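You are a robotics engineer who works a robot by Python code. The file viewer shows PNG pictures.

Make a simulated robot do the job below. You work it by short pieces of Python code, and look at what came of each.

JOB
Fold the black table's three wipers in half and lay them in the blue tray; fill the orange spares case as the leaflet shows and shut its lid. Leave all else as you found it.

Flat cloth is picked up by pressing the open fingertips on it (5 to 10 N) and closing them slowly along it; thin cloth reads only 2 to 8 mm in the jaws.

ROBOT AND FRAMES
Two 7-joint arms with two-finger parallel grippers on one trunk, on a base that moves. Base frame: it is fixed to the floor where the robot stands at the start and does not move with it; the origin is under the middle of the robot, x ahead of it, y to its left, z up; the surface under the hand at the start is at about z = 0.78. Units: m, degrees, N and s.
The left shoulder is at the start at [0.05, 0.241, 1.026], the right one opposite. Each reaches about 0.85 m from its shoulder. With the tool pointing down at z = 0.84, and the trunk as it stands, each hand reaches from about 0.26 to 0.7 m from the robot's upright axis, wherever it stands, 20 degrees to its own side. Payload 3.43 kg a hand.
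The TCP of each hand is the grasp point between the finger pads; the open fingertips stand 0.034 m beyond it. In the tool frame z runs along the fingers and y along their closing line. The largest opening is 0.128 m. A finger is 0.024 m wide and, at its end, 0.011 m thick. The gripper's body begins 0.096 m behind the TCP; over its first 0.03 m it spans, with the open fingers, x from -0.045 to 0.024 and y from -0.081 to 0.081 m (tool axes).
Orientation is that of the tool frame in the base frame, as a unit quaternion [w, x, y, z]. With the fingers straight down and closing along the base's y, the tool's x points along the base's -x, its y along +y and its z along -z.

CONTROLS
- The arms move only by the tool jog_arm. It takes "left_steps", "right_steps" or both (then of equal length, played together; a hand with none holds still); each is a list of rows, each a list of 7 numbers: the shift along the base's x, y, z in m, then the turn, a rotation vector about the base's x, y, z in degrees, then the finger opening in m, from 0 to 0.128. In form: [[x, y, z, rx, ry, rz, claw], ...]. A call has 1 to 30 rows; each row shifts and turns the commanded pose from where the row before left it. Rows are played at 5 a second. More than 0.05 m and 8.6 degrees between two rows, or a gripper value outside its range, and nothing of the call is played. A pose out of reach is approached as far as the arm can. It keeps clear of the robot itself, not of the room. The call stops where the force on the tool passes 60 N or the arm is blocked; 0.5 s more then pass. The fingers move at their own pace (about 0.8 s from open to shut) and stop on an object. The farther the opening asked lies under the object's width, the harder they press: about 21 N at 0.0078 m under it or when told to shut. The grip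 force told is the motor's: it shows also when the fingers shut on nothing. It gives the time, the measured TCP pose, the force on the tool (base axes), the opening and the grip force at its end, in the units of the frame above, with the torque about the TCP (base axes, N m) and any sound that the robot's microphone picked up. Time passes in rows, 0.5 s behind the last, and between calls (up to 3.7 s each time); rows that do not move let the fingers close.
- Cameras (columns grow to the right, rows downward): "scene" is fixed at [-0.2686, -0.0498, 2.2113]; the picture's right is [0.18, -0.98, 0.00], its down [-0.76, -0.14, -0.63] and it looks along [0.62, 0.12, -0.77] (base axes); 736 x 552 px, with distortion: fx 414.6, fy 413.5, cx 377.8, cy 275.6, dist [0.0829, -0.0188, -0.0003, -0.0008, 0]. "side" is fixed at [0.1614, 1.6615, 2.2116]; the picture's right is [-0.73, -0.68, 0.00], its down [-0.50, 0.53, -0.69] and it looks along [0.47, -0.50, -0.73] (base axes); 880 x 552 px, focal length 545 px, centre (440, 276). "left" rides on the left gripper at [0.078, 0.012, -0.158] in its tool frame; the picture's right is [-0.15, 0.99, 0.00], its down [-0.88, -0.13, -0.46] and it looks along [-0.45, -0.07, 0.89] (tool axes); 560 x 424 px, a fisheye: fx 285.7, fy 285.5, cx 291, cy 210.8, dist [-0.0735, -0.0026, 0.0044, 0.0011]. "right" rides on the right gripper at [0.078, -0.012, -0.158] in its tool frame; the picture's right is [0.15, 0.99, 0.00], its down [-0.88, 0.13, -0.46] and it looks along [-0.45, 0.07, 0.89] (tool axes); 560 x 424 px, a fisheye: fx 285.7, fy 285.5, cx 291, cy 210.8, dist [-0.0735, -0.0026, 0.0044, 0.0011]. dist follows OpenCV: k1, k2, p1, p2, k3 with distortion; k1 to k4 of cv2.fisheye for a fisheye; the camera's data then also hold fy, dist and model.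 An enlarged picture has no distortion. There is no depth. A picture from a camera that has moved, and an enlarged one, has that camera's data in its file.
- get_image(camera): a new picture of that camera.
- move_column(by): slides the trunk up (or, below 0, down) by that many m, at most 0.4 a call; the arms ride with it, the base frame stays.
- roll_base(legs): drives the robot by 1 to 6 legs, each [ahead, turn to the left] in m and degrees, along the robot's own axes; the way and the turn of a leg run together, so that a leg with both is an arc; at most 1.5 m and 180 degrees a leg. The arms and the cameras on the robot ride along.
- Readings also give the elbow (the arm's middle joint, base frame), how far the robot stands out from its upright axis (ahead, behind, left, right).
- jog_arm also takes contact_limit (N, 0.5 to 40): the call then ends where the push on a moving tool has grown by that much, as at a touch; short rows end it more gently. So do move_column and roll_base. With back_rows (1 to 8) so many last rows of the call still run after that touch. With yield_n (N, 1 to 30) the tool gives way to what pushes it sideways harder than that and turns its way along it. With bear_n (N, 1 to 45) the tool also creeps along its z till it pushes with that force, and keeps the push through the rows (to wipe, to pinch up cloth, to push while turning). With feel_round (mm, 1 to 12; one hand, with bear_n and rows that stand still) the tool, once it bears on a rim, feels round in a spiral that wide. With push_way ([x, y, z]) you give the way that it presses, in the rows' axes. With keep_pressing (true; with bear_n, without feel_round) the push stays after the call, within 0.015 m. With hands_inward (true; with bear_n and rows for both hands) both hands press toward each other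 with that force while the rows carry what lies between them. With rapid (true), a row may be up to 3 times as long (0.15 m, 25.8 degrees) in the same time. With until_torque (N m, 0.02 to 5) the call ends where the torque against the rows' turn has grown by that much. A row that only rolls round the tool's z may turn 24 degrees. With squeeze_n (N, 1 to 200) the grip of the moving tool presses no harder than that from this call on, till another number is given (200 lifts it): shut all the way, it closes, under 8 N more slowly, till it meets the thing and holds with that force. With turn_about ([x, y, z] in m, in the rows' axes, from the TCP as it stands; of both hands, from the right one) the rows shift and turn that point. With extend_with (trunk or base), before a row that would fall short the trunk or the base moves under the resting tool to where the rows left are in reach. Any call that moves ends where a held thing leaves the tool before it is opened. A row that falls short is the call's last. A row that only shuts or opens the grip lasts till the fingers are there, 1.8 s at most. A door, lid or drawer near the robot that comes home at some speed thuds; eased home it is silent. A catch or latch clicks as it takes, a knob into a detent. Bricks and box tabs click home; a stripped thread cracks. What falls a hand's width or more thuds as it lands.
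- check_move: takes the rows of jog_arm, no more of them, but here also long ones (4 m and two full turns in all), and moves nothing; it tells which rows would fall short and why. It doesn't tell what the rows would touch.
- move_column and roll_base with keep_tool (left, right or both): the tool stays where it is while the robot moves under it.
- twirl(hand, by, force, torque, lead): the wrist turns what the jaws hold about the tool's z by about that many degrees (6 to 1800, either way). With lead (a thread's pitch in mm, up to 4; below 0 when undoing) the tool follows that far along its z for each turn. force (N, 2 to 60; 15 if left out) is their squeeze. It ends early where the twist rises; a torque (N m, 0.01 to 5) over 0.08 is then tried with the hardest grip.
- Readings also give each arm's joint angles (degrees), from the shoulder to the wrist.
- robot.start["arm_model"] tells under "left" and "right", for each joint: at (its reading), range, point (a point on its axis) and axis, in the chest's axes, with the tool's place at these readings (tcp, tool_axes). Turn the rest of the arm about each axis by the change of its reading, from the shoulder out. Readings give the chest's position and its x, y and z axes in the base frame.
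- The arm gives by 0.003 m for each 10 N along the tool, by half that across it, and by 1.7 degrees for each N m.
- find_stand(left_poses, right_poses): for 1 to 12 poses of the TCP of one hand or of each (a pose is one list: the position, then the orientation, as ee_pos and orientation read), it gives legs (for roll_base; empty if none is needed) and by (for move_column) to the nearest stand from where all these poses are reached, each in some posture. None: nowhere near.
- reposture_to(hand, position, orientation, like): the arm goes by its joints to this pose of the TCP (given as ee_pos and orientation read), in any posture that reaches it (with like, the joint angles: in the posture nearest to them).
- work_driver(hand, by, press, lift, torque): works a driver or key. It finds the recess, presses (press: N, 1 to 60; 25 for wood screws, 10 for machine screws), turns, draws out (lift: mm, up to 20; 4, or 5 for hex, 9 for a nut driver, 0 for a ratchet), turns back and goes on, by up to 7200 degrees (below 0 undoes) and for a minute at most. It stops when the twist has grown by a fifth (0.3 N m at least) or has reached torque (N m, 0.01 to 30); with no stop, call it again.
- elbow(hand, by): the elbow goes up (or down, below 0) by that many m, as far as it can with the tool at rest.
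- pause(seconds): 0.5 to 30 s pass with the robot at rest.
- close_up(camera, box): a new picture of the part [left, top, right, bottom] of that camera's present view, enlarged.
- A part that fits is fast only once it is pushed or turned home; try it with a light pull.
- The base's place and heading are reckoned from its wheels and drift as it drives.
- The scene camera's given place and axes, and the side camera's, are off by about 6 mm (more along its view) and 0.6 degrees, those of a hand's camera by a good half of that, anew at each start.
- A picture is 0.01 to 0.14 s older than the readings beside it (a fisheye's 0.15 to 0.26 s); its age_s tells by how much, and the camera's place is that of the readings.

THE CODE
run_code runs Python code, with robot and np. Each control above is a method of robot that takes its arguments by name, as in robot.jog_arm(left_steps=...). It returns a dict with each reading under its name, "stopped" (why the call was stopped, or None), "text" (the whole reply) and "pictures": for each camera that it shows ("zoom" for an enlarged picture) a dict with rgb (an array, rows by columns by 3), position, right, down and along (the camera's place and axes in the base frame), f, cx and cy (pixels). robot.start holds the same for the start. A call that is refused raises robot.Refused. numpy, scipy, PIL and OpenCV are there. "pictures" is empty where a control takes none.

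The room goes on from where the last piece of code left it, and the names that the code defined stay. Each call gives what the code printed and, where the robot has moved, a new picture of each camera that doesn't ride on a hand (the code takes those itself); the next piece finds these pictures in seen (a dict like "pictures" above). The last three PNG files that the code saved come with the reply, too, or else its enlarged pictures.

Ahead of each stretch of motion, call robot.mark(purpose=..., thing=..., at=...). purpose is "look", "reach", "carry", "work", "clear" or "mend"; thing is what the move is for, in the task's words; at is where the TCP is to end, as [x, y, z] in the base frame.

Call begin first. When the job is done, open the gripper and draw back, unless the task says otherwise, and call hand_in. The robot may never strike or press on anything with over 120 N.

Request:
begin()

```text
The code runs in /workdir/runs/start0.
clock: 0.0
left_ee_pos: [0.4392, -0.03, 1.1036]
left_orientation: [0.0, 0.0, 1.0, 0.0]
left_force: [0.0, 0.0, 0.0]
left_torque: [0.0, 0.0, 0.0]
left_opening: 0.128
left_finger_force: 0.1
left_joint angles: [144.8, -8.7, -125.1, 50.7, -24.0, 100.3, -132.9]
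left_elbow: [0.234, 0.178, 1.268]
right_ee_pos: [0.3347, -0.3825, 1.0151]
right_orientation: [0.0, 0.001, 1.0, 0.0]
right_force: [0.0, 0.0, 0.0]
right_torque: [0.0, 0.0, 0.0]
right_opening: 0.128
right_finger_force: 0.1
right_joint angles: [-2.2, 117.5, 27.5, 108.4, -55.3, 102.1, -150.3]
right_elbow: [0.073, -0.512, 1.177]
trunk travel left (down, up): [-0.198, 0.203]
robot x, y, heading: [-0.0019, -0.0026, -0.2]
stands out: [0.49, 0.28, 0.3, 0.58]
chest position: [-0.0, -0.0, 1.0263]
chest axes: [[1.0, 0.0, 0.0], [0.0, 1.0, 0.0], [0.0, 0.0, 1.0]]
at 0 s; pictures: scene, side
```

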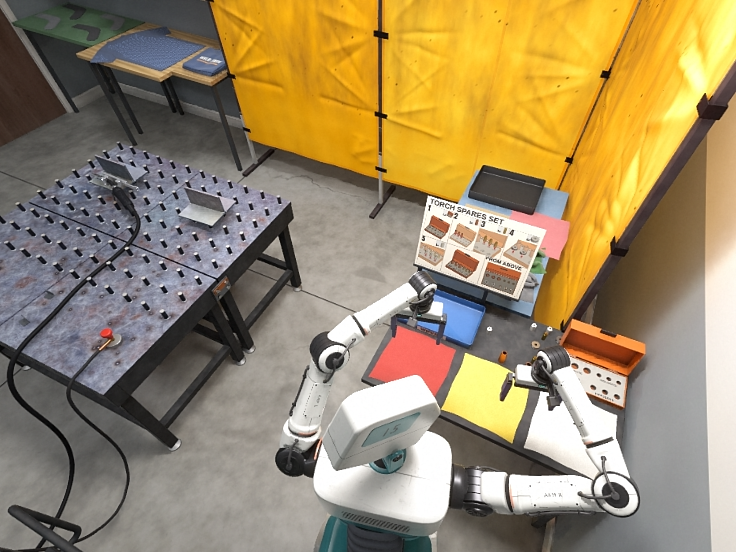

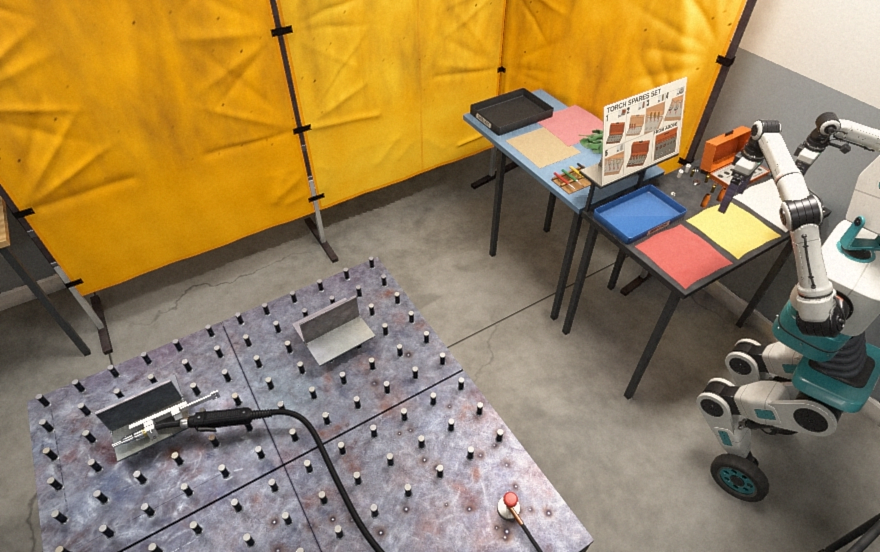

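```python
import numpy as np, cv2
from PIL import Image
print(robot.start.keys())
print(robot.start['arm_model'])
def save(p,name):
    Image.fromarray(p['rgb']).save(name)
r=robot.close_up(camera='scene',box=[405,185,555,310]); save(r['pictures']['zoom'],'a.png'); print({k:v for k,v in r['pictures']['zoom'].items() if k!='rgb'}, r['pictures']['zoom']['rgb'].shape)
r=robot.close_up(camera='scene',box=[475,300,660,440]); save(r['pictures']['zoom'],'b.png')
r=robot.close_up(camera='scene',box=[350,270,660,500]); save(r['pictures']['zoom'],'c.png')
```

```text
dict_keys(['stopped', 'text', 'clock', 'left_ee_pos', 'left_orientation', 'left_force', 'left_torque', 'left_opening', 'left_finger_force', 'left_joint angles', 'left_elbow', 'right_ee_pos', 'right_orientation', 'right_force', 'right_torque', 'right_opening', 'right_finger_force', 'right_joint angles', 'right_elbow', 'trunk travel left (down, up)', 'robot x, y, heading', 'stands out', 'chest position', 'chest axes', 'pictures', 'arm_model'])
{'left': {'at': [144.84, -8.66, -125.15, 50.67, -23.96, 100.25, -132.93], 'range': [[-66.0, 170.0], [-23.0, 147.0], [-147.0, 147.0], [2.0, 144.0], [-164.0, 164.0], [-115.0, 115.0], [-172.0, 172.0]], 'point': [[0.05, 0.1768, 0.0], [0.05, 0.2412, 0.0], [0.1029, 0.2272, 0.0752], [0.2345, 0.1783, 0.2419], [0.3025, 0.1171, 0.277], [0.4392, -0.03, 0.3133], [0.4392, -0.03, 0.2583]], 'axis': [[0.0, -1.0, 0.0], [-0.8176, 0.0, 0.5758], [-0.5693, 0.1505, -0.8083], [0.7184, 0.5691, -0.4], [-0.67, 0.7206, -0.1781], [0.7324, 0.6809, -0.0004], [0.0002, 0.0003, 1.0]], 'slides': [False, False, False, False, False, False, False], 'tcp': [0.4392, -0.03, 0.0773], 'tool_axes': [[-1.0, 0.0004, 0.0002], [0.0004, 1.0, -0.0003], [-0.0002, -0.0003, -1.0]]}, 'right': {'at': [-2.16, 117.49, 27.48, 108.44, -55.31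, 102.11, -150.34], 'range': [[-66.0, 170.0], [-23.0, 147.0], [-147.0, 147.0], [2.0, 144.0], [-164.0, 164.0], [-115.0, 115.0], [-172.0, 172.0]], 'point': [[0.05, -0.1767, 0.0], [0.05, -0.2411, 0.0], [0.0516, -0.3236, 0.0429], [0.0734, -0.5119, 0.1505], [0.1611, -0.481, 0.1819], [0.3345, -0.3826, 0.2248], [0.3345, -0.3825, 0.1698]], 'axis': [[0.0, -1.0, 0.0], [-0.9993, 0.0, 0.0376], [0.0174, -0.8871, 0.4613], [-0.4315, 0.4096, 0.8038], [0.8501, 0.4827, 0.2105], [-0.4937, 0.8696, 0.0], [0.0007, 0.0003, -1.0]], 'slides': [False, False, False, False, False, False, False], 'tcp': [0.3347, -0.3825, -0.0112], 'tool_axes': [[-1.0, 0.0013, -0.0007], [0.0013, 1.0, 0.0003], [0.0007, 0.0003, -1.0]]}}
{'position': array([-0.2686, -0.0498,  2.2113]), 'right': array([ 0.183 , -0.9831,  0.    ]), 'down': array([-0.7618, -0.1418, -0.632 ]), 'along': array([ 0.6214,  0.1157, -0.7749]), 'f': 1826.3, 'cx': -76.8, 'cy': 398.5, 'age_s': 0.085} (550, 736, 3)
at 0 s; pictures: a.png, b.png, c.png
```

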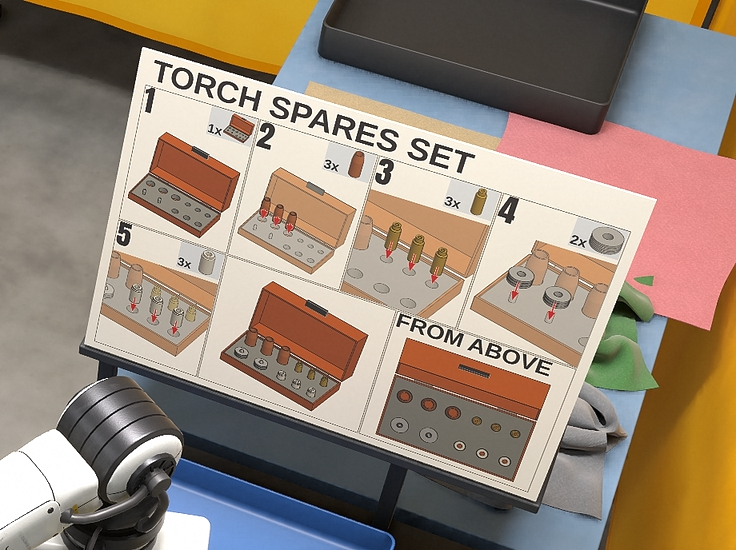

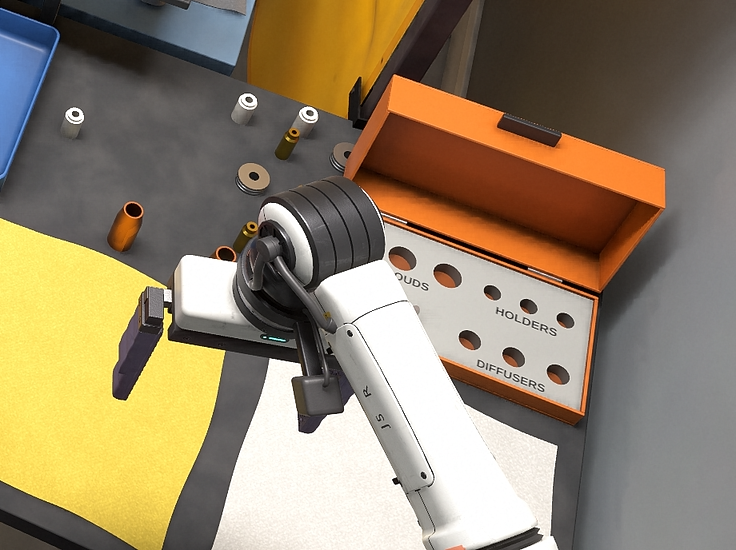

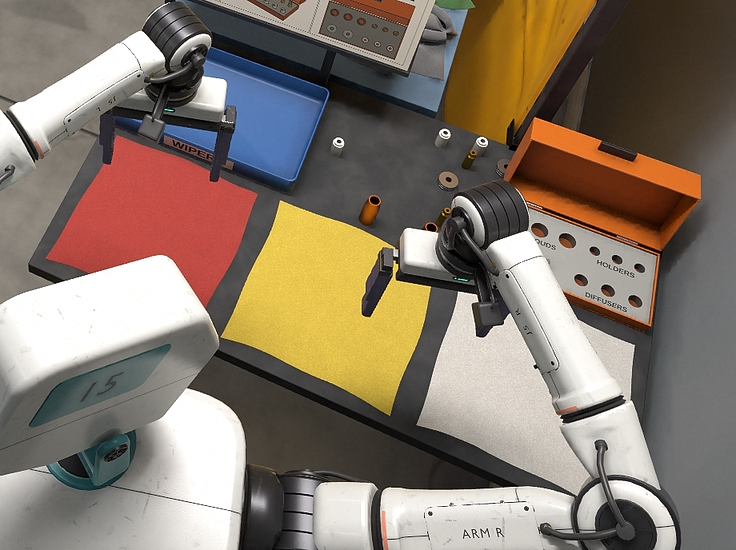

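```python
r=robot.close_up(camera='scene',box=[440,200,510,262]); save(r['pictures']['zoom'],'a.png')
r=robot.close_up(camera='scene',box=[480,215,550,302]); save(r['pictures']['zoom'],'b.png')
r=robot.close_up(camera='scene',box=[412,235,492,295]); save(r['pictures']['zoom'],'c.png')
```

```text
at 0 s; pictures: a.png, b.png, c.png
```

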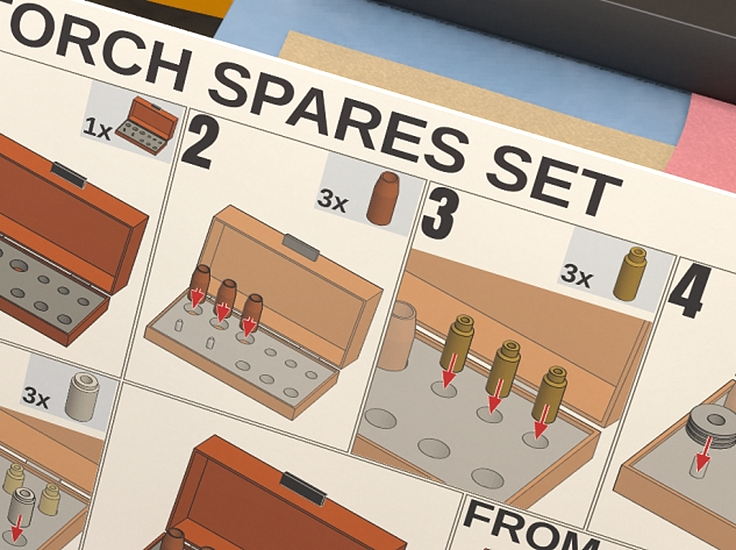

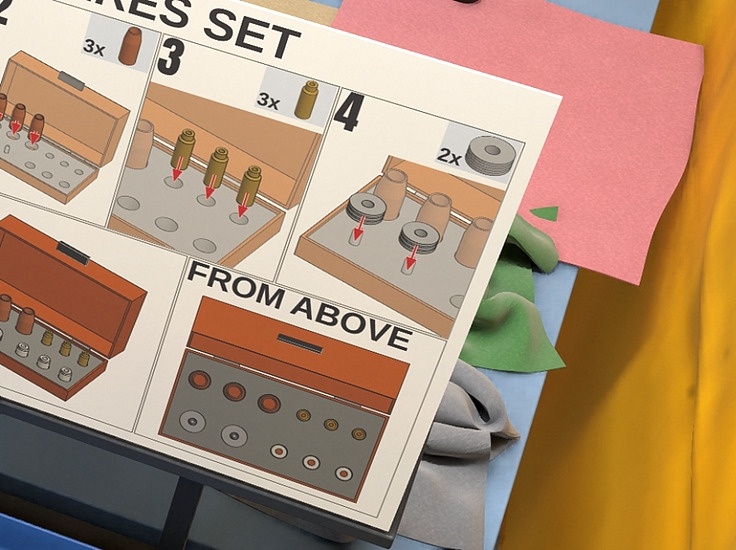

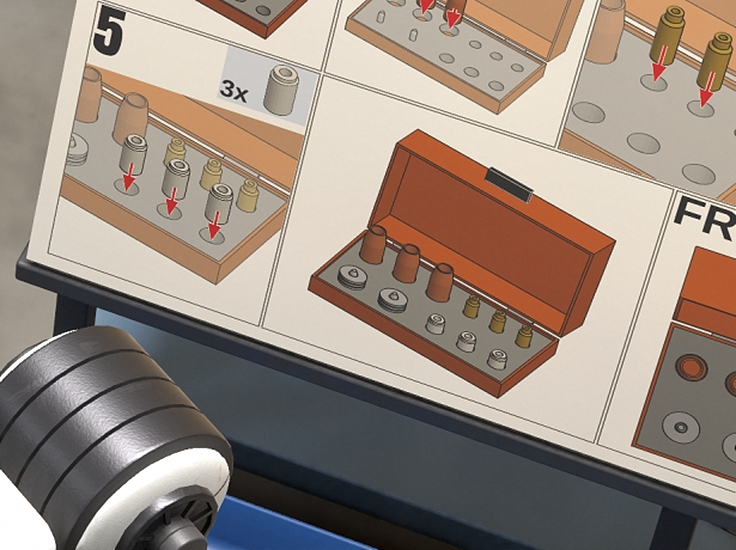

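```python
r=robot.get_image(camera='left'); save(r['pictures']['left'],'a.png'); print({k:v for k,v in r['pictures']['left'].items() if k!='rgb'})
r=robot.get_image(camera='right'); save(r['pictures']['right'],'b.png'); print({k:v for k,v in r['pictures']['right'].items() if k!='rgb'})
r=robot.close_up(camera='side',box=[580,100,840,310]); save(r['pictures']['zoom'],'c.png')
```

```text
{'position': array([ 0.3612, -0.0188,  1.262 ]), 'right': array([1.470e-01, 9.892e-01, 5.000e-04]), 'down': array([ 0.8803, -0.131 ,  0.4561]), 'along': array([ 0.4511, -0.0666, -0.89  ]), 'f': 285.7, 'cx': 291.0, 'cy': 210.8, 'fy': 285.5, 'dist': array([-0.0735, -0.0026,  0.0044,  0.0011]), 'model': 'fisheye', 'age_s': 0.214}
{'position': array([ 0.2579, -0.3932,  1.173 ]), 'right': array([-1.448e-01,  9.894e-01,  7.000e-04]), 'down': array([0.8802, 0.1285, 0.4569]), 'along': array([ 0.452 ,  0.0667, -0.8895]), 'f': 285.7, 'cx': 291.0, 'cy': 210.8, 'fy': 285.5, 'dist': array([-0.0735, -0.0026,  0.0044,  0.0011]), 'model': 'fisheye', 'age_s': 0.194}
at 0 s; pictures: a.png, b.png, c.png
```

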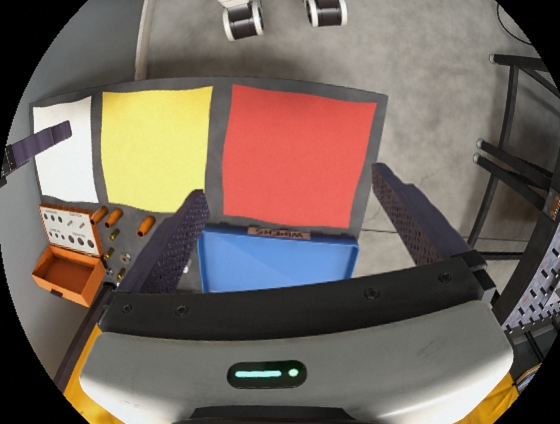

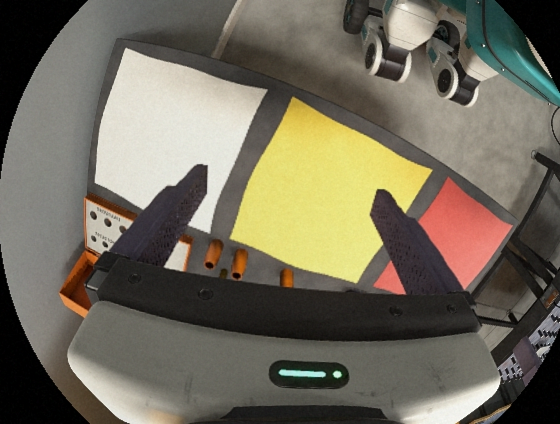

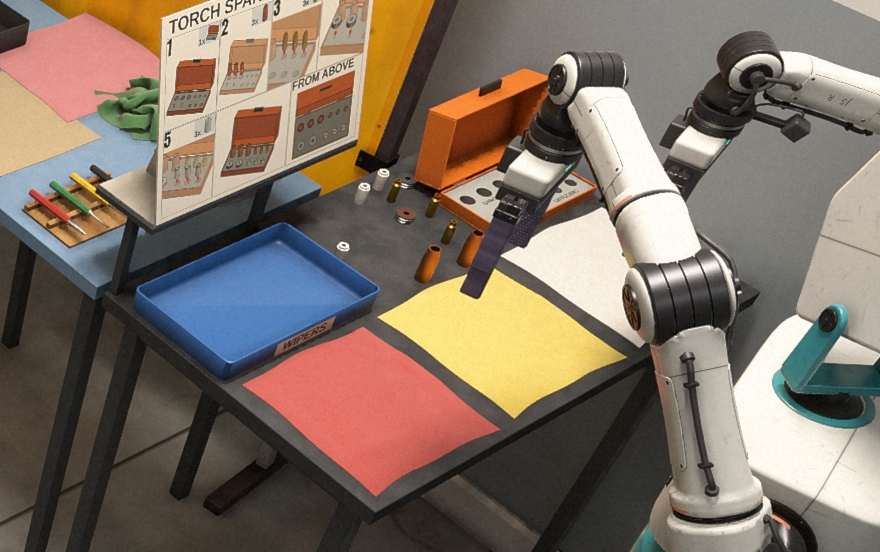

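```python
from scipy.spatial.transform import Rotation as Rot
from PIL import ImageDraw
def Rm(p): 
    R=np.array([p['right'],p['down'],p['along']],float)
    U,S,Vt=np.linalg.svd(R); return U@Vt
def KD(p):
    K=np.array([[p['f'],0,p['cx']],[0,p.get('fy',p['f']),p['cy']],[0,0,1.]])
    return K,(np.array(p['dist'],float) if 'dist' in p and p['dist'] is not None else None)
def proj(p,P):
    P=np.atleast_2d(np.array(P,float)); C=(P-np.array(p['position']))@Rm(p).T
    K,D=KD(p)
    x=C[:,0]/C[:,2]; y=C[:,1]/C[:,2]
    if p.get('model')=='fisheye':
        rr=np.hypot(C[:,0],C[:,1]); th=np.arctan2(rr,C[:,2]); thd=th*(1+D[0]*th**2+D[1]*th**4+D[2]*th**6+D[3]*th**8)
        x=C[:,0]/np.maximum(rr,1e-12)*thd; y=C[:,1]/np.maximum(rr,1e-12)*thd
    elif D is not None:
        r2=x*x+y*y; k=1+D[0]*r2+D[1]*r2**2+D[4]*r2**3
        x,y=x*k+2*D[2]*x*y+D[3]*(r2+2*x*x), y*k+D[2]*(r2+2*y*y)+2*D[3]*x*y
    return np.c_[K[0,0]*x+K[0,2],K[1,1]*y+K[1,2]]
def ray(p,uv):
    K,D=KD(p); uv=np.array(uv,float).reshape(-1,1,2)
    if p.get('model')=='fisheye': n=cv2.fisheye.undistortPoints(uv,K,D.reshape(4,1)).reshape(-1,2)
    elif D is not None: n=cv2.undistortPoints(uv,K,D).reshape(-1,2)
    else: n=(uv.reshape(-1,2)-K[:2,2])/[K[0,0],K[1,1]]
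    d=np.c_[n,np.ones(len(n))]@Rm(p); return d/np.linalg.norm(d,axis=1)[:,None]
def onz(p,uv,z):
    d=ray(p,uv); o=np.array(p['position']); t=(z-o[2])/d[:,2]; return o+d*t[:,None]
def tri(obs):
    A=np.zeros((3,3)); b=np.zeros(3); L=[]
    for p,uv in obs:
        d=ray(p,uv)[0]; M=np.eye(3)-np.outer(d,d); A+=M; b+=M@np.array(p['position']); L.append((M,np.array(p['position'])))
    X=np.linalg.solve(A,b); return X,[round(float(np.linalg.norm(M@(X-o))),4) for M,o in L]
def topdown(p,z,xr,yr,res,name=None,grid=0.05):
    xs=np.arange(xr[1],xr[0],-res); ys=np.arange(yr[1],yr[0],-res)
    X,Y=np.meshgrid(xs,ys,indexing='ij'); uv=proj(p,np.c_[X.ravel(),Y.ravel(),np.full(X.size,z)]).astype(np.float32)
    im=cv2.remap(p['rgb'],uv[:,0].reshape(X.shape),uv[:,1].reshape(X.shape),cv2.INTER_CUBIC)
    if name:
        I=Image.fromarray(im).convert('RGBA'); O=Image.new('RGBA',I.size,(0,0,0,0)); d=ImageDraw.Draw(O)
        if grid:
            for x in np.arange(np.ceil(xr[0]/grid)*grid,xr[1],grid):
                v=(xr[1]-x)/res; d.line([(0,v),(I.size[0],v)],fill=(0,255,255,80)); d.text((2,v),f'{x:.2f}',fill=(0,255,255,255))
            for y in np.arange(np.ceil(yr[0]/grid)*grid,yr[1],grid):
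                u=(yr[1]-y)/res; d.line([(u,0),(u,I.size[1])],fill=(0,255,255,80)); d.text((u+1,2),f'{y:.2f}',fill=(0,255,255,255))
        Image.alpha_composite(I,O).convert('RGB').save(name)
    return im
def zoom(cam,box,name=None):
    p=robot.close_up(camera=cam,box=[int(b) for b in box])['pictures']['zoom']
    if name: save(p,name)
    return p
def pic(cam,name=None):
    p=robot.get_image(camera=cam)['pictures'][cam]
    if name: save(p,name)
    return p
S0=zoom('scene',[350,270,660,500]); L0=pic('left'); R0=pic('right'); D0=zoom('side',[580,100,840,310])
topdown(S0,0.78,(0.0,0.85),(-0.85,0.25),0.001,'a.png')
topdown(L0,0.78,(0.0,0.85),(-0.85,0.25),0.001,'b.png')
topdown(R0,0.78,(0.0,0.85),(-0.85,0.25),0.001,'c.png')
```

```text
at 0 s; pictures: a.png, b.png, c.png
```

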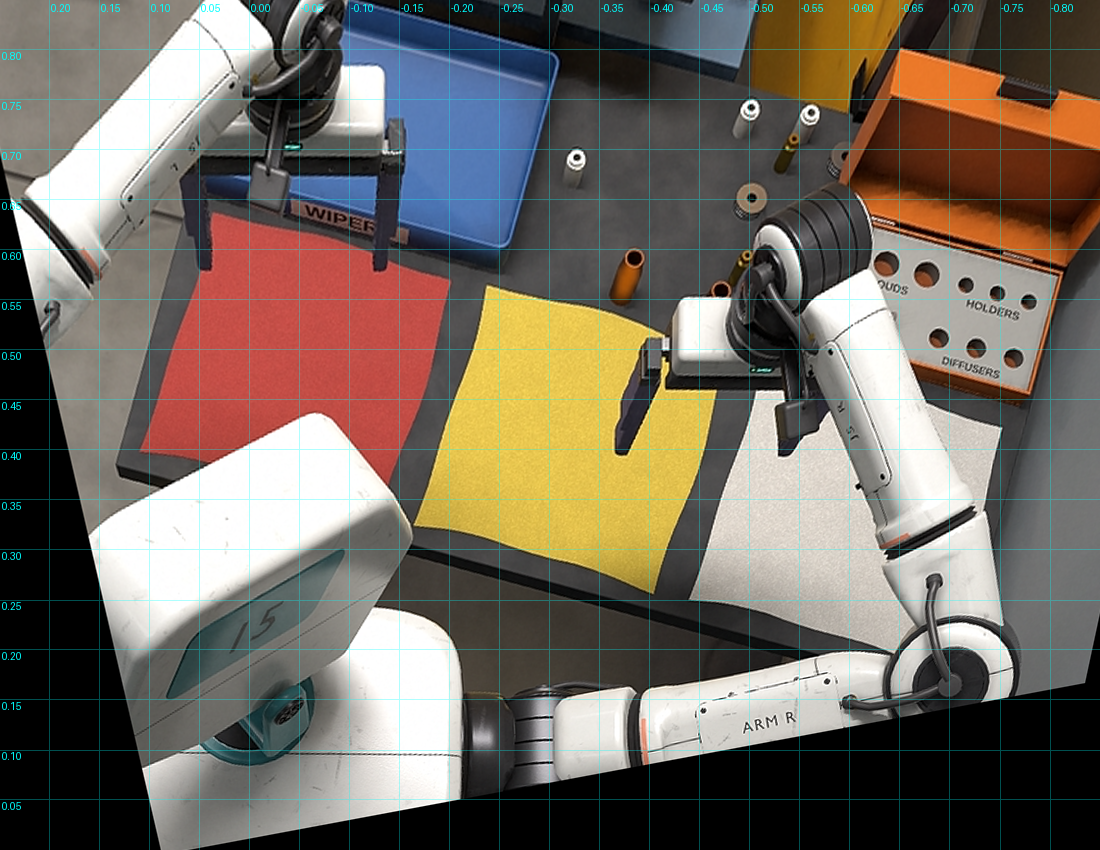

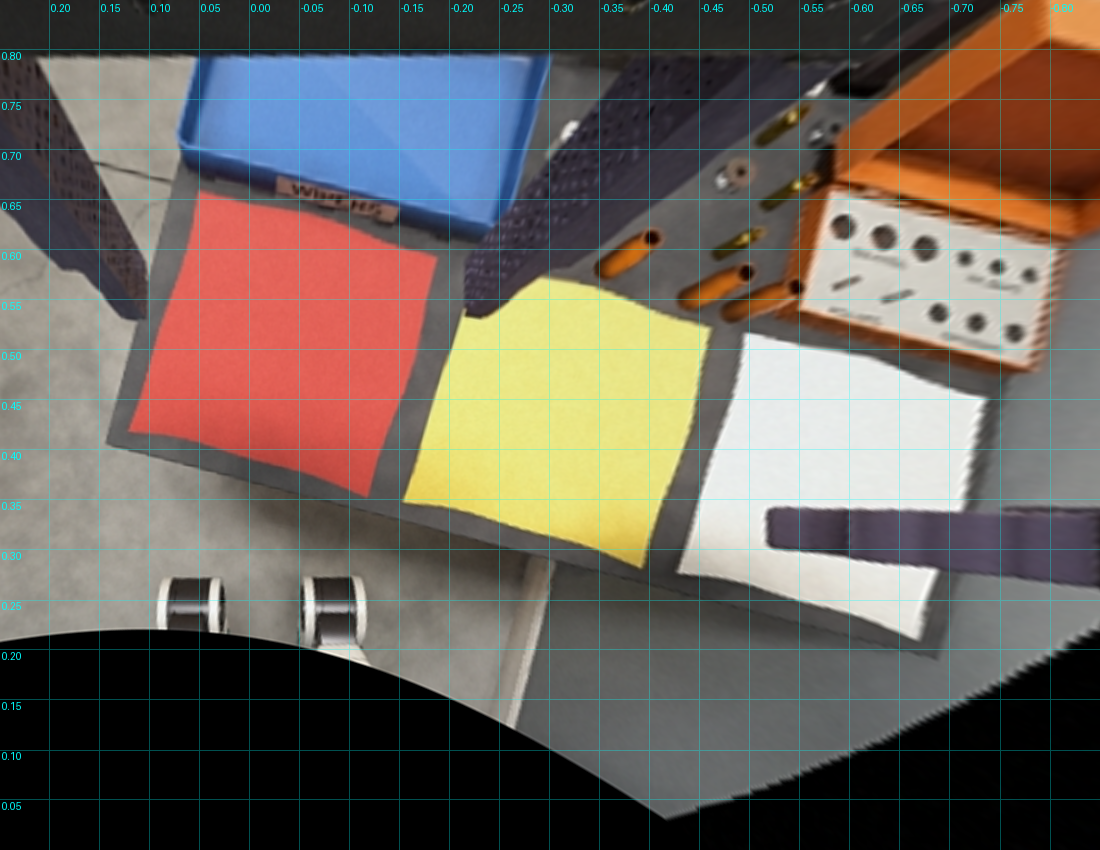

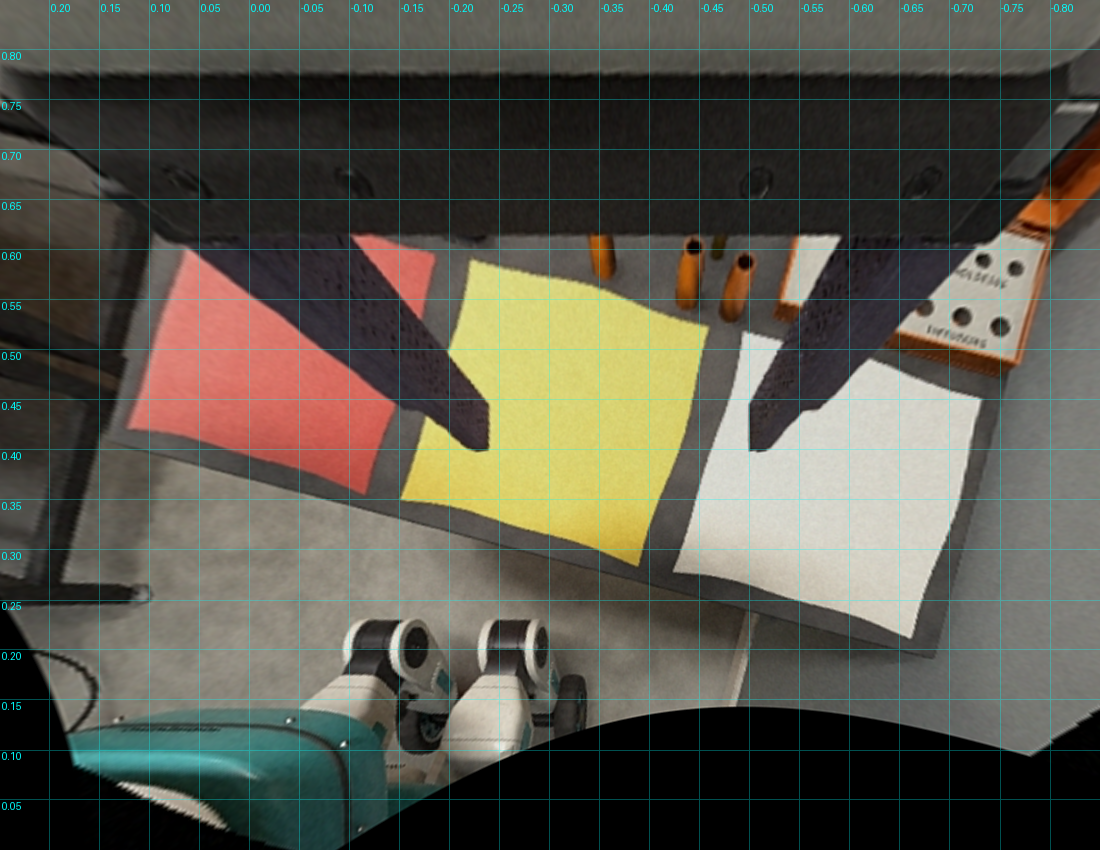

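```python
D1=zoom('side',[575,150,715,250],'a.png')
D2=zoom('side',[660,115,790,215],'b.png')
D3=zoom('side',[560,180,880,520],'c.png')
print(D1['rgb'].shape,D3['rgb'].shape)
print(onz(L0,[(148,5),(146,40),(146,75)],0.0), onz(L0,[(141,5),(137,40),(136,75)],0.08))
```

```text
(552, 880, 3) (552, 880, 3)
[[-0.22082243 -0.6383702   0.        ]
 [-0.01657225 -0.66791303  0.        ]
 [ 0.17157372 -0.69527024  0.        ]] [[-0.20356979 -0.63759325  0.08      ]
 [-0.01405634 -0.67593193  0.08      ]
 [ 0.16344699 -0.70712982  0.08      ]]
at 0 s; pictures: a.png, b.png, c.png
```

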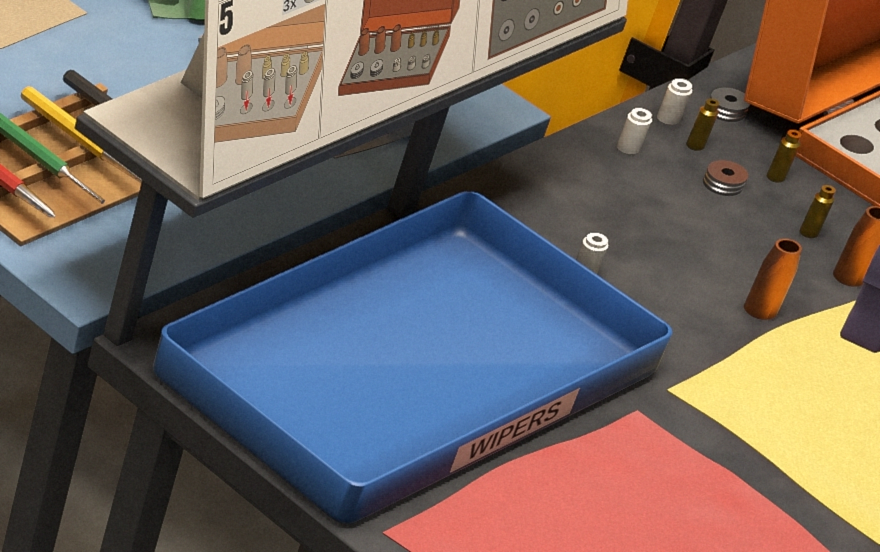

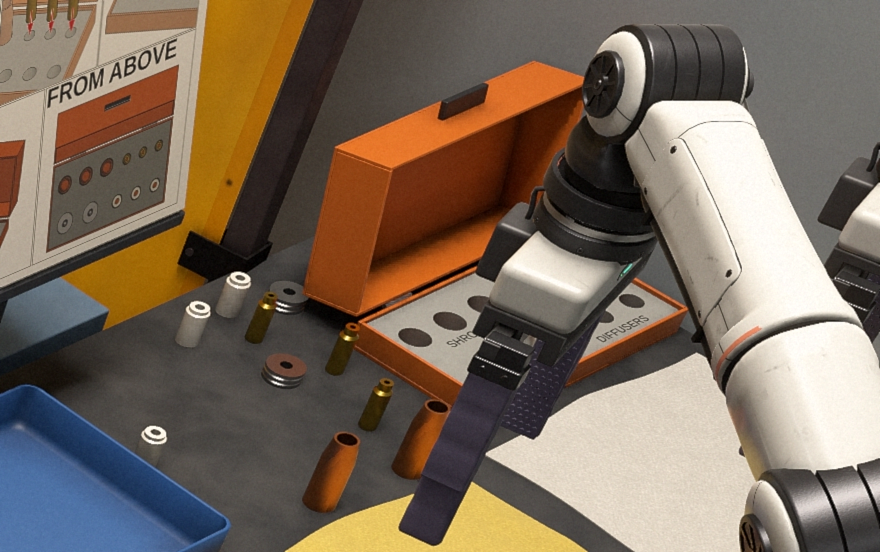

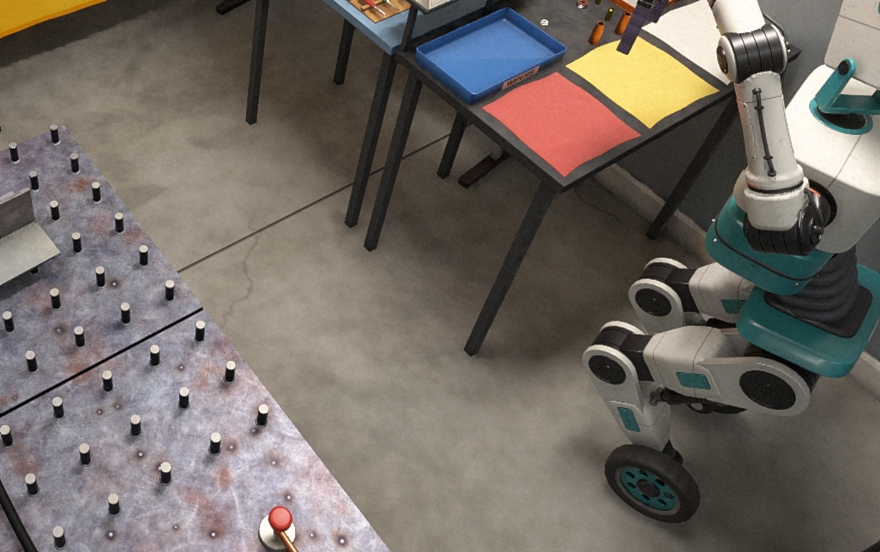

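```python
L1=zoom('left',[20,180,180,320],'a.png')
L2=zoom('left',[180,60,400,300],'b.png')
R1=zoom('right',[50,170,320,330],'c.png')
print(L1['rgb'].shape,{k:v for k,v in L1.items() if k!='rgb'})
```

```text
(560, 560, 3) {'position': array([ 0.3612, -0.0188,  1.262 ]), 'right': array([1.470e-01, 9.892e-01, 5.000e-04]), 'down': array([ 0.8803, -0.131 ,  0.4561]), 'along': array([ 0.4511, -0.0666, -0.89  ]), 'f': 376.8, 'cx': 716.8, 'cy': 170.8, 'age_s': 0.214}
at 0 s; pictures: a.png, b.png, c.png
```

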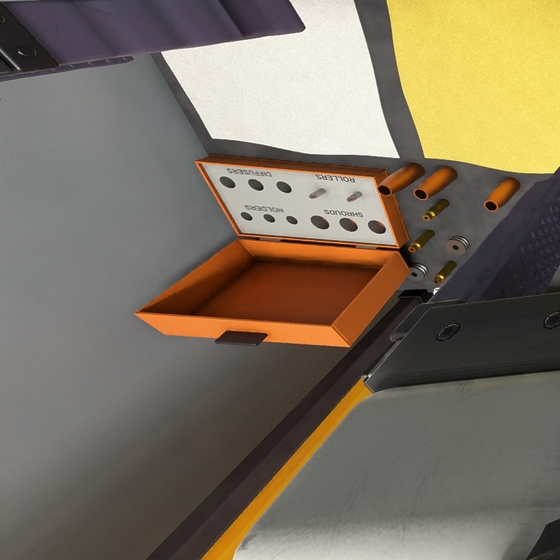

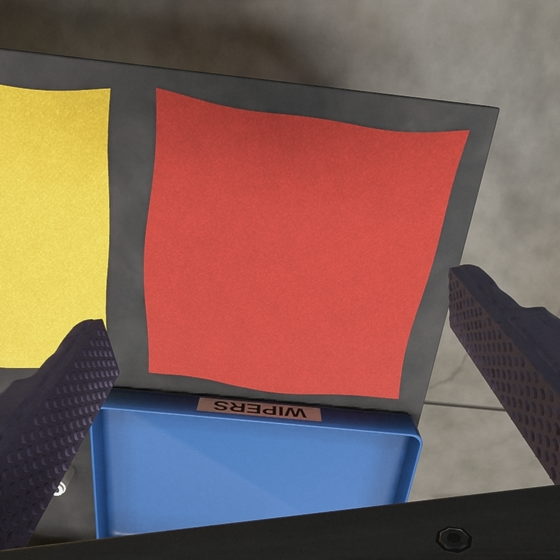

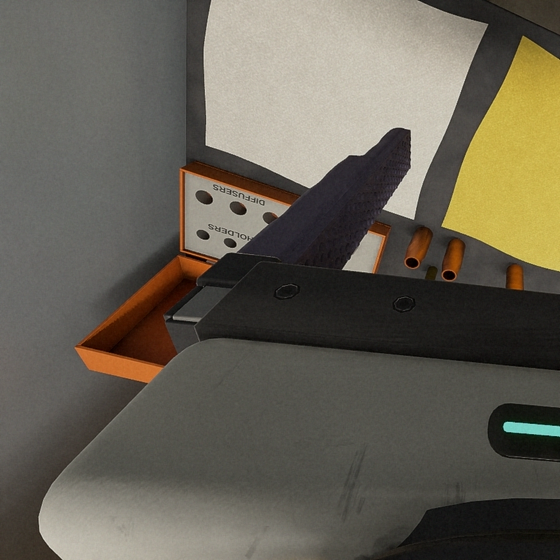

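```python
from scipy.optimize import least_squares
def td2px(p,u,v): # from first top-down maps
    return proj(p,[[0.85-v*0.001,0.25-u*0.001,0.78]])[0]
obs={
 'rNL':[('L',L2,(469,130)),('D',D0,(376,495)),('S',S0,(46,258)),('R',R0,td2px(R0,127,428))],
 'rNR':[('L',L2,(157,88)),('D',D0,(500,429)),('R',R0,td2px(R0,365,494))],
 'rFL':[('L',L2,(398,398)),('D',D1,(384,533)),('S',S0,(109,142))],
 'rFR':[('L',L2,(149,372)),('D',D1,(638,411)),('S',S0,(257,194)),('R',R0,td2px(R0,435,255))],
 'yNL':[('L',L2,(110,88)),('D',D0,(515,418)),('S',S0,(222,337)),('R',R0,td2px(R0,400,498))],
 'yNR':[('L',L0,td2px(L0,643,569)),('D',D0,(627,357)),('S',S0,(390,415)),('R',R0,td2px(R0,638,567))],
 'yFL':[('D',D1,(668,390)),('S',S0,(280,201)),('R',R0,td2px(R0,471,260))],
 'yFR':[('L',L1,(425,158)),('R',R1,(442,227))],
 'wFL':[('L',L1,(399,158)),('R',R1,(414,220)),('D',D2,(486,454))],
 'wFR':[('L',L1,(212,138)),('R',R1,(206,146)),('S',S0,(635,346))],
 'wNL':[('L',L0,td2px(L0,677,573)),('R',R1,(488,24)),('S',S0,(416,424))],
 'tNL':[('L',L2,(499,107)),('D',D0,(373,513)),('S',S0,(29,264))],
}
flat=list(obs.keys())
Sb=zoom('scene',[475,300,660,440]); Sa=zoom('scene',[405,185,555,310])
obs.update({
 'sh1':[('L',L1,(491,206)),('D',D2,(346,439)),('S',Sb,(133,210))],
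 'sh2':[('L',L1,(421,194)),('D',D2,(436,406)),('R',R1,(450,275))],
 'dif1':[('D',D2,(154,432)),('S',Sb,(75,114))],
 'dif2':[('D',D2,(198,307)),('S',Sb,(248,100))],
 'dif3':[('D',D2,(239,277)),('S',Sb,(309,114))],
 'rol1':[('D',D2,(285,365)),('S',Sb,(254,177)),('L',L1,(456,246))],
 'hol1':[('D',D2,(270,296)),('S',Sb,(294,132)),('L',L1,(438,279))],
 'hD3':[('L',L1,(228,182)),('R',R1,(204,197)),('S',Sb,(558,374)),('D',D2,(632,301))],
 'hD2':[('L',L1,(256,185)),('R',R1,(238,208)),('S',Sb,(513,357))],
 'hH3':[('L',L1,(247,216)),('R',R1,(203,234)),('S',Sb,(565,320))],
 'hS1':[('L',L1,(377,227)),('D',D2,(415,337))],
 'hS2':[('L',L1,(349,225)),('D',D2,(450,321)),('S',Sb,(402,258))],
 'lidTR':[('L',L1,(135,314)),('R',R1,(75,347)),('S',Sb,(665,208))],
 'lidTL':[('L',L1,(332,325)),('D',D2,(392,172)),('S',Sb,(389,111))],
 'lidBL':[('L',L1,(350,347)),('D',D2,(335,150)),('S',Sb,(394,75))],
 'lidBR':[('D',D2,(537,62)),('S',Sb,(665,168))],
 'cNR':[('L',L1,(196,161)),('R',R1,(180,168)),('S',Sb,(583,416)),('D',D2,(688,309))],
})
def adj(p,c):
    q=dict(p); dR=Rot.from_rotvec(c[3:]).as_matrix(); R=Rm(p)@dR.T
    q['position']=np.array(p['position'])+c[:3]; q['right'],q['down'],q['along']=R; return q
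names=list(obs); cams='LRSD'
X0=np.array([tri([(p,uv) for _,p,uv in obs[n]])[0] for n in names])
def res(x):
    C=dict(zip(cams,x[:24].reshape(4,6))); zt=x[24]; X=x[25:].reshape(-1,3); r=[]
    for n,P in zip(names,X):
        for c,p,uv in obs[n]:
            r+=list((proj(adj(p,C[c]),P)[0]-uv)/(1.0 if p is not R0 and p is not L0 else 0.6))
        if n in flat: r.append((P[2]-zt)/0.001)
    for c in cams:
        s=(0.003,0.006) if c in 'LR' else (0.007,0.0105)
        r+=list(C[c][:3]/s[0])+list(C[c][3:]/s[1])
    r.append((zt-0.78)/0.005)
    return np.array(r)
sol=least_squares(res,np.r_[np.zeros(24),0.78,X0.ravel()],loss='soft_l1')
CC=dict(zip(cams,sol.x[:24].reshape(4,6))); np.set_printoptions(precision=4,suppress=True,linewidth=160)
print(CC,sol.x[24],np.sqrt(np.mean(sol.fun**2)))
PT=dict(zip(names,sol.x[25:].reshape(-1,3)))
d=PT['wNL']-PT['rNL']; print(np.degrees(np.arctan2(d[0],-d[1])))
TH=np.radians(-14.5); V=np.array([np.cos(TH),np.sin(TH),0]); W=np.array([-np.sin(TH),np.cos(TH),0]); Z=np.array([0,0,1.])
def vw(P): P=np.array(P); return np.stack([P@V,P@W,P@Z],-1)
def xyz(v,w,z): return v*V+w*W+z*Z
for n in names: print(n,PT[n],vw(PT[n]))
```

```text
{'L': array([ 0.0009,  0.0027, -0.0004,  0.0006, -0.0048, -0.0053]), 'R': array([-0.001 , -0.0017,  0.0015,  0.0014, -0.0004, -0.0026]), 'S': array([ 0.0021, -0.0011, -0.008 ,  0.0081, -0.0159,  0.0084]), 'D': array([-0.0014, -0.0017,  0.0047,  0.0024,  0.0004,  0.0107])} 0.7778343250798125 0.8525115503941522
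-14.858605303993585
rNL [0.4244 0.1256 0.7786] [0.3795 0.2278 0.7786]
rNR [ 0.3571 -0.1132  0.7778] [ 0.374  -0.0202  0.7778]
rFL [0.6652 0.0559 0.7776] [0.63   0.2206 0.7776]
rFR [ 0.5984 -0.184   0.7776] [ 0.6254 -0.0283  0.7776]
yNL [ 0.3518 -0.1492  0.778 ] [ 0.3779 -0.0564  0.778 ]
yNR [ 0.2831 -0.3891  0.7782] [ 0.3715 -0.3058  0.7782]
yFL [ 0.5933 -0.2206  0.7774] [ 0.6296 -0.065   0.7774]
yFR [ 0.5265 -0.4586  0.7781] [ 0.6246 -0.3122  0.7781]
wFL [ 0.5201 -0.4947  0.7782] [ 0.6274 -0.3487  0.7782]
wFR [ 0.4531 -0.735   0.7775] [ 0.6227 -0.5982  0.7775]
wNL [ 0.2787 -0.4235  0.7781] [ 0.3759 -0.3402  0.7781]
tNL [0.4116 0.1501 0.7764] [0.3609 0.2483 0.7764]
sh1 [ 0.5868 -0.3551  0.8355] [ 0.657  -0.1968  0.8355]
sh2 [ 0.5555 -0.437   0.8363] [ 0.6472 -0.284   0.8363]
dif1 [ 0.7034 -0.3041  0.808 ] [ 0.7572 -0.1183  0.808 ]
dif2 [ 0.7539 -0.4748  0.8071] [ 0.8488 -0.2709  0.8071]
dif3 [ 0.7488 -0.5339  0.8073] [ 0.8587 -0.3294  0.8073]
rol1 [ 0.6778 -0.4831  0.7854] [ 0.7772 -0.298   0.7854]
hol1 [ 0.7167 -0.5146  0.8153] [ 0.8227 -0.3188  0.8153]
hD3 [ 0.5136 -0.7388  0.7944] [ 0.6822 -0.5867  0.7944]
hD2 [ 0.523  -0.7015  0.7949] [ 0.682  -0.5482  0.7949]
hH3 [ 0.5698 -0.7539  0.7941] [ 0.7404 -0.5872  0.7941]
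hS1 [ 0.6176 -0.5737  0.7948] [ 0.7415 -0.4008  0.7948]
hS2 [ 0.6069 -0.613   0.795 ] [ 0.7411 -0.4415  0.795 ]
lidTR [ 0.6225 -0.7929  0.9236] [ 0.8012 -0.6118  0.9236]
lidTL [ 0.6812 -0.5662  0.9211] [ 0.8013 -0.3776  0.9211]
lidBL [ 0.7293 -0.5777  0.9142] [ 0.8507 -0.3767  0.9142]
lidBR [ 0.6678 -0.8048  0.9161] [ 0.848  -0.612   0.9161]
cNR [ 0.4762 -0.7534  0.7971] [ 0.6496 -0.6101  0.7971]
at 0 s; pictures: 021_zoom.png, 022_zoom.png
```

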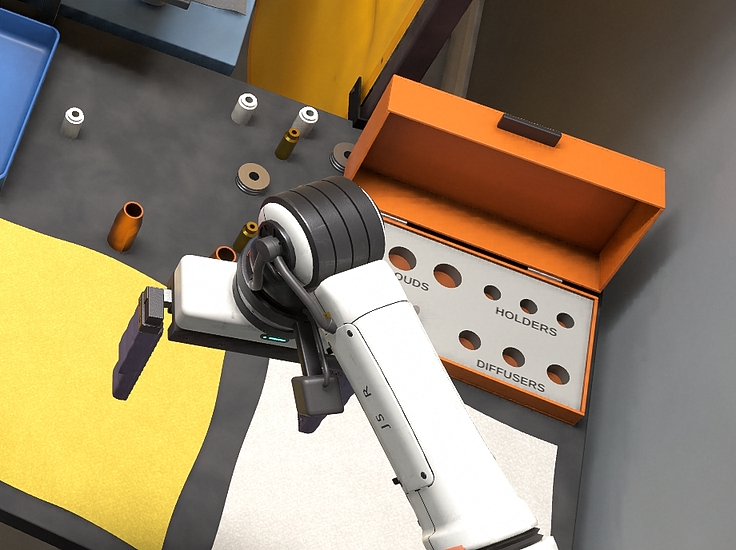

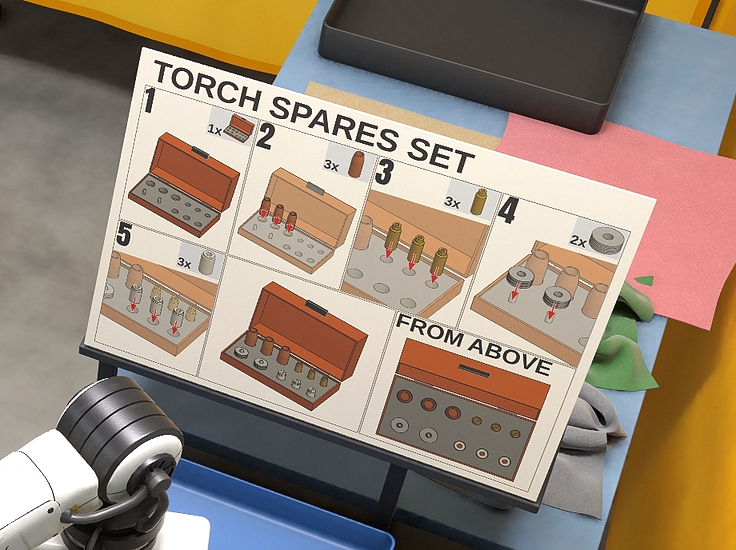

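```python
def A(p,c): return adj(p,CC[c])
def T(*o):
    X,e=tri([(A(p,c),uv) for c,p,uv in o]); return vw(X),e
print('tray NR rim',T(('D',D1,(671,332)),('S',S0,(291,184)),('L',L2,(93,409))))
print('tray NL rim',T(('D',D1,(353,484)),('L',L2,(420,436))))
print('tray FR rim',T(('D',D1,(471,192)),('S',S0,(327,90))))
print('tray rim at z',vw(onz(A(D1,'D'),[(671,332),(353,484),(471,192),(162,329)],0.815)))
print('ledge NL',T(('D',D1,(194,207)),('S',Sa,(79,346))))
print('ledge NR',T(('D',D1,(627,18)),('S',Sa,(539,506))))
D4=zoom('side',[570,60,720,200],'a.png')
sc=robot.start['pictures']['scene']; sd=robot.start['pictures']['side']
print('leaf TL',T(('D',sd,(603,106)),('S',Sa,(143,47))))
print('leaf TR',T(('D',sd,(687,78)),('S',Sa,(656,199))))
print('table back',vw(onz(A(D1,'D'),[(93,338)],0.777)),vw(onz(A(Sb,'S'),[(228,77),(350,128)],0.777)))
print('table right', vw(onz(A(Sb,'S'),[(578,500),(588,430)],0.777)))
print('table legs',vw(onz(A(D3,'D'),[(470,354),(371,249),(652,238)],0.0)))
L3=zoom('left',[90,0,200,100],'b.png'); R2=zoom('right',[190,0,280,80],'c.png')
```

```text
tray NR rim (array([ 0.6475, -0.0724,  0.8142]), [0.0014, 0.0035, 0.0021])
tray NL rim (array([0.6523, 0.2392, 0.8132]), [0.0016, 0.0016])
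tray FR rim (array([ 0.8415, -0.0723,  0.8166]), [0.0008, 0.0008])
tray rim at z [[ 0.6486 -0.0721  0.815 ]
 [ 0.653   0.2401  0.815 ]
 [ 0.8417 -0.0736  0.815 ]
 [ 0.8452  0.237   0.815 ]]
ledge NL (array([0.8376, 0.2476, 0.9347]), [0.0007, 0.0007])
ledge NR (array([ 0.8355, -0.1823,  0.9355]), [0.0002, 0.0002])
leaf TL (array([0.9196, 0.2423, 1.2313]), [0.002, 0.002])
leaf TR (array([ 0.913 , -0.1789,  1.2292]), [0.0019, 0.0019])
table back [[0.8944 0.2492 0.777 ]] [[ 0.8916 -0.2494  0.777 ]
 [ 0.8821 -0.3748  0.777 ]]
table right [[ 0.5795 -0.6202  0.777 ]
 [ 0.6497 -0.6221  0.777 ]]
table legs [[ 0.4015  0.222   0.    ]
 [ 0.8353  0.2137  0.    ]
 [ 0.3995 -0.5689  0.    ]]
at 0 s; pictures: a.png, b.png, c.png
```

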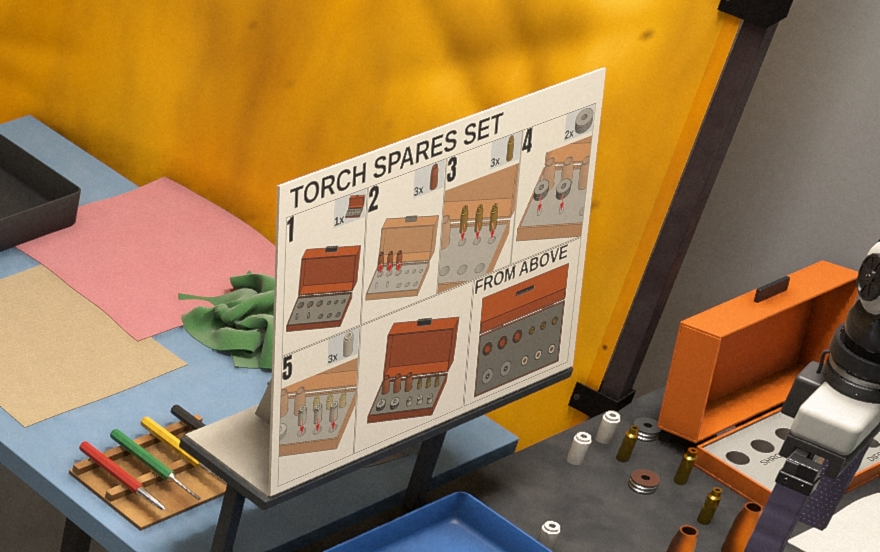

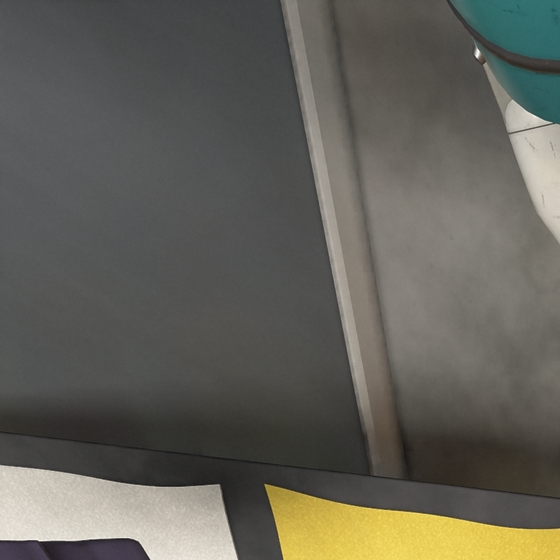

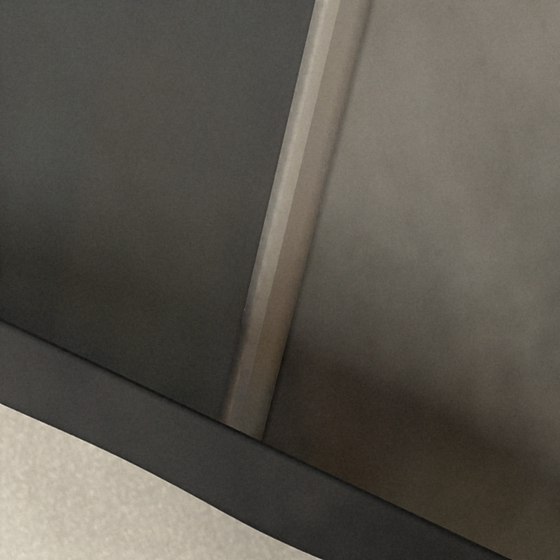

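```python
print('floor line L',vw(onz(A(L3,'L'),[(330,20),(370,270),(407,470)],0)))
print('floor line R',vw(onz(A(R2,'R'),[(370,10),(315,230),(266,430)],0)))
for z in (0.06,0.08,0.1):
    print(z,vw(onz(A(L3,'L'),[(282,10),(325,240),(368,470)],z))[:,1],vw(onz(A(R2,'R'),[(313,5),(268,205),(222,415)],z))[:,1])
# arm model
AM=robot.start['arm_model']
def fk(h,q,full=False):
    m=AM[h]; dq=np.radians(np.array(q)-m['at']); R=np.eye(3); t=np.zeros(3); pts=[]; axs=[]
    for i in range(7):
        p=np.array(m['point'][i]); a=np.array(m['axis'][i]); a=a/np.linalg.norm(a)
        pts.append(R@p+t); axs.append(R@a)
        Ri=Rot.from_rotvec(a*dq[i]).as_matrix(); t=R@(p-Ri@p)+t; R=R@Ri
    P=R@np.array(m['tcp'])+t; Rt=R@np.array(m['tool_axes']).T
    return (P,Rt,np.array(pts),np.array(axs)) if full else (P,Rt)
for h in ('left','right'):
    P,Rt,pts,axs=fk(h,AM[h]['at'],True); print(np.linalg.norm(pts[3]-pts[1]),np.linalg.norm(pts[5]-pts[3]),np.linalg.norm(pts[5]-P))
    P,Rt,pts,axs=fk(h,[0]*7,True); print(pts,axs,P,Rt,sep='\n')
D5=zoom('side',[740,150,880,400],'a.png')
S5=zoom('scene',[270,330,660,552],'b.png')
R3=zoom('right',[320,0,560,140],'c.png')
```

```text
floor line L [[-0.2425 -0.625   0.    ]
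 [ 0.0437 -0.6286  0.    ]
 [ 0.3477 -0.6225  0.    ]]
floor line R [[ 0.0316 -0.6198  0.    ]
 [ 0.1923 -0.6211  0.    ]
 [ 0.3616 -0.6214  0.    ]]
0.06 [-0.6579 -0.6605 -0.664 ] [-0.6478 -0.6479 -0.647 ]
0.08 [-0.6457 -0.6483 -0.6517] [-0.6419 -0.642  -0.6411]
0.1 [-0.6335 -0.636  -0.6394] [-0.636  -0.6361 -0.6352]
0.3106642399762161 0.3006475344984555 0.23600000000000004
[[ 0.05    0.1768  0.    ]
 [ 0.05    0.2412  0.    ]
 [ 0.0501  0.2412 -0.093 ]
 [ 0.0702  0.2412 -0.31  ]
 [ 0.0501  0.2412 -0.4059]
 [ 0.0502  0.2413 -0.61  ]
 [ 0.0502  0.2413 -0.665 ]]
[[ 0.     -1.      0.    ]
 [ 1.      0.      0.0001]
 [-0.     -0.0001  1.    ]
 [ 0.0001 -1.     -0.0001]
 [ 0.     -0.0001  1.    ]
 [ 0.     -1.     -0.0001]
 [-0.0001 -0.      1.    ]]
[ 0.0502  0.2413 -0.846 ]
[[-1.      0.0001  0.0001]
 [ 0.0001  1.      0.    ]
 [-0.0001  0.     -1.    ]]
0.3106934984836342 0.3006861985525774 0.2360001059321796
[[ 0.05   -0.1767  0.    ]
 [ 0.05   -0.2411  0.    ]
 [ 0.05   -0.2411 -0.093 ]
 [ 0.07   -0.2411 -0.31  ]
 [ 0.05   -0.2411 -0.4061]
 [ 0.05   -0.2411 -0.6101]
 [ 0.05   -0.2412 -0.6651]]
[[ 0.     -1.      0.    ]
 [-1.      0.     -0.0001]
 [ 0.0001 -0.     -1.    ]
 [ 0.     -1.      0.0001]
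 [ 0.0001 -0.0002 -1.    ]
 [-0.0001 -1.      0.0001]
 [ 0.0001 -0.     -1.    ]]
[ 0.0501 -0.2413 -0.8461]
[[-1.      0.0001  0.0001]
 [ 0.0001  1.     -0.    ]
 [-0.0001 -0.     -1.    ]]
at 0 s; pictures: a.png, b.png, c.png
```

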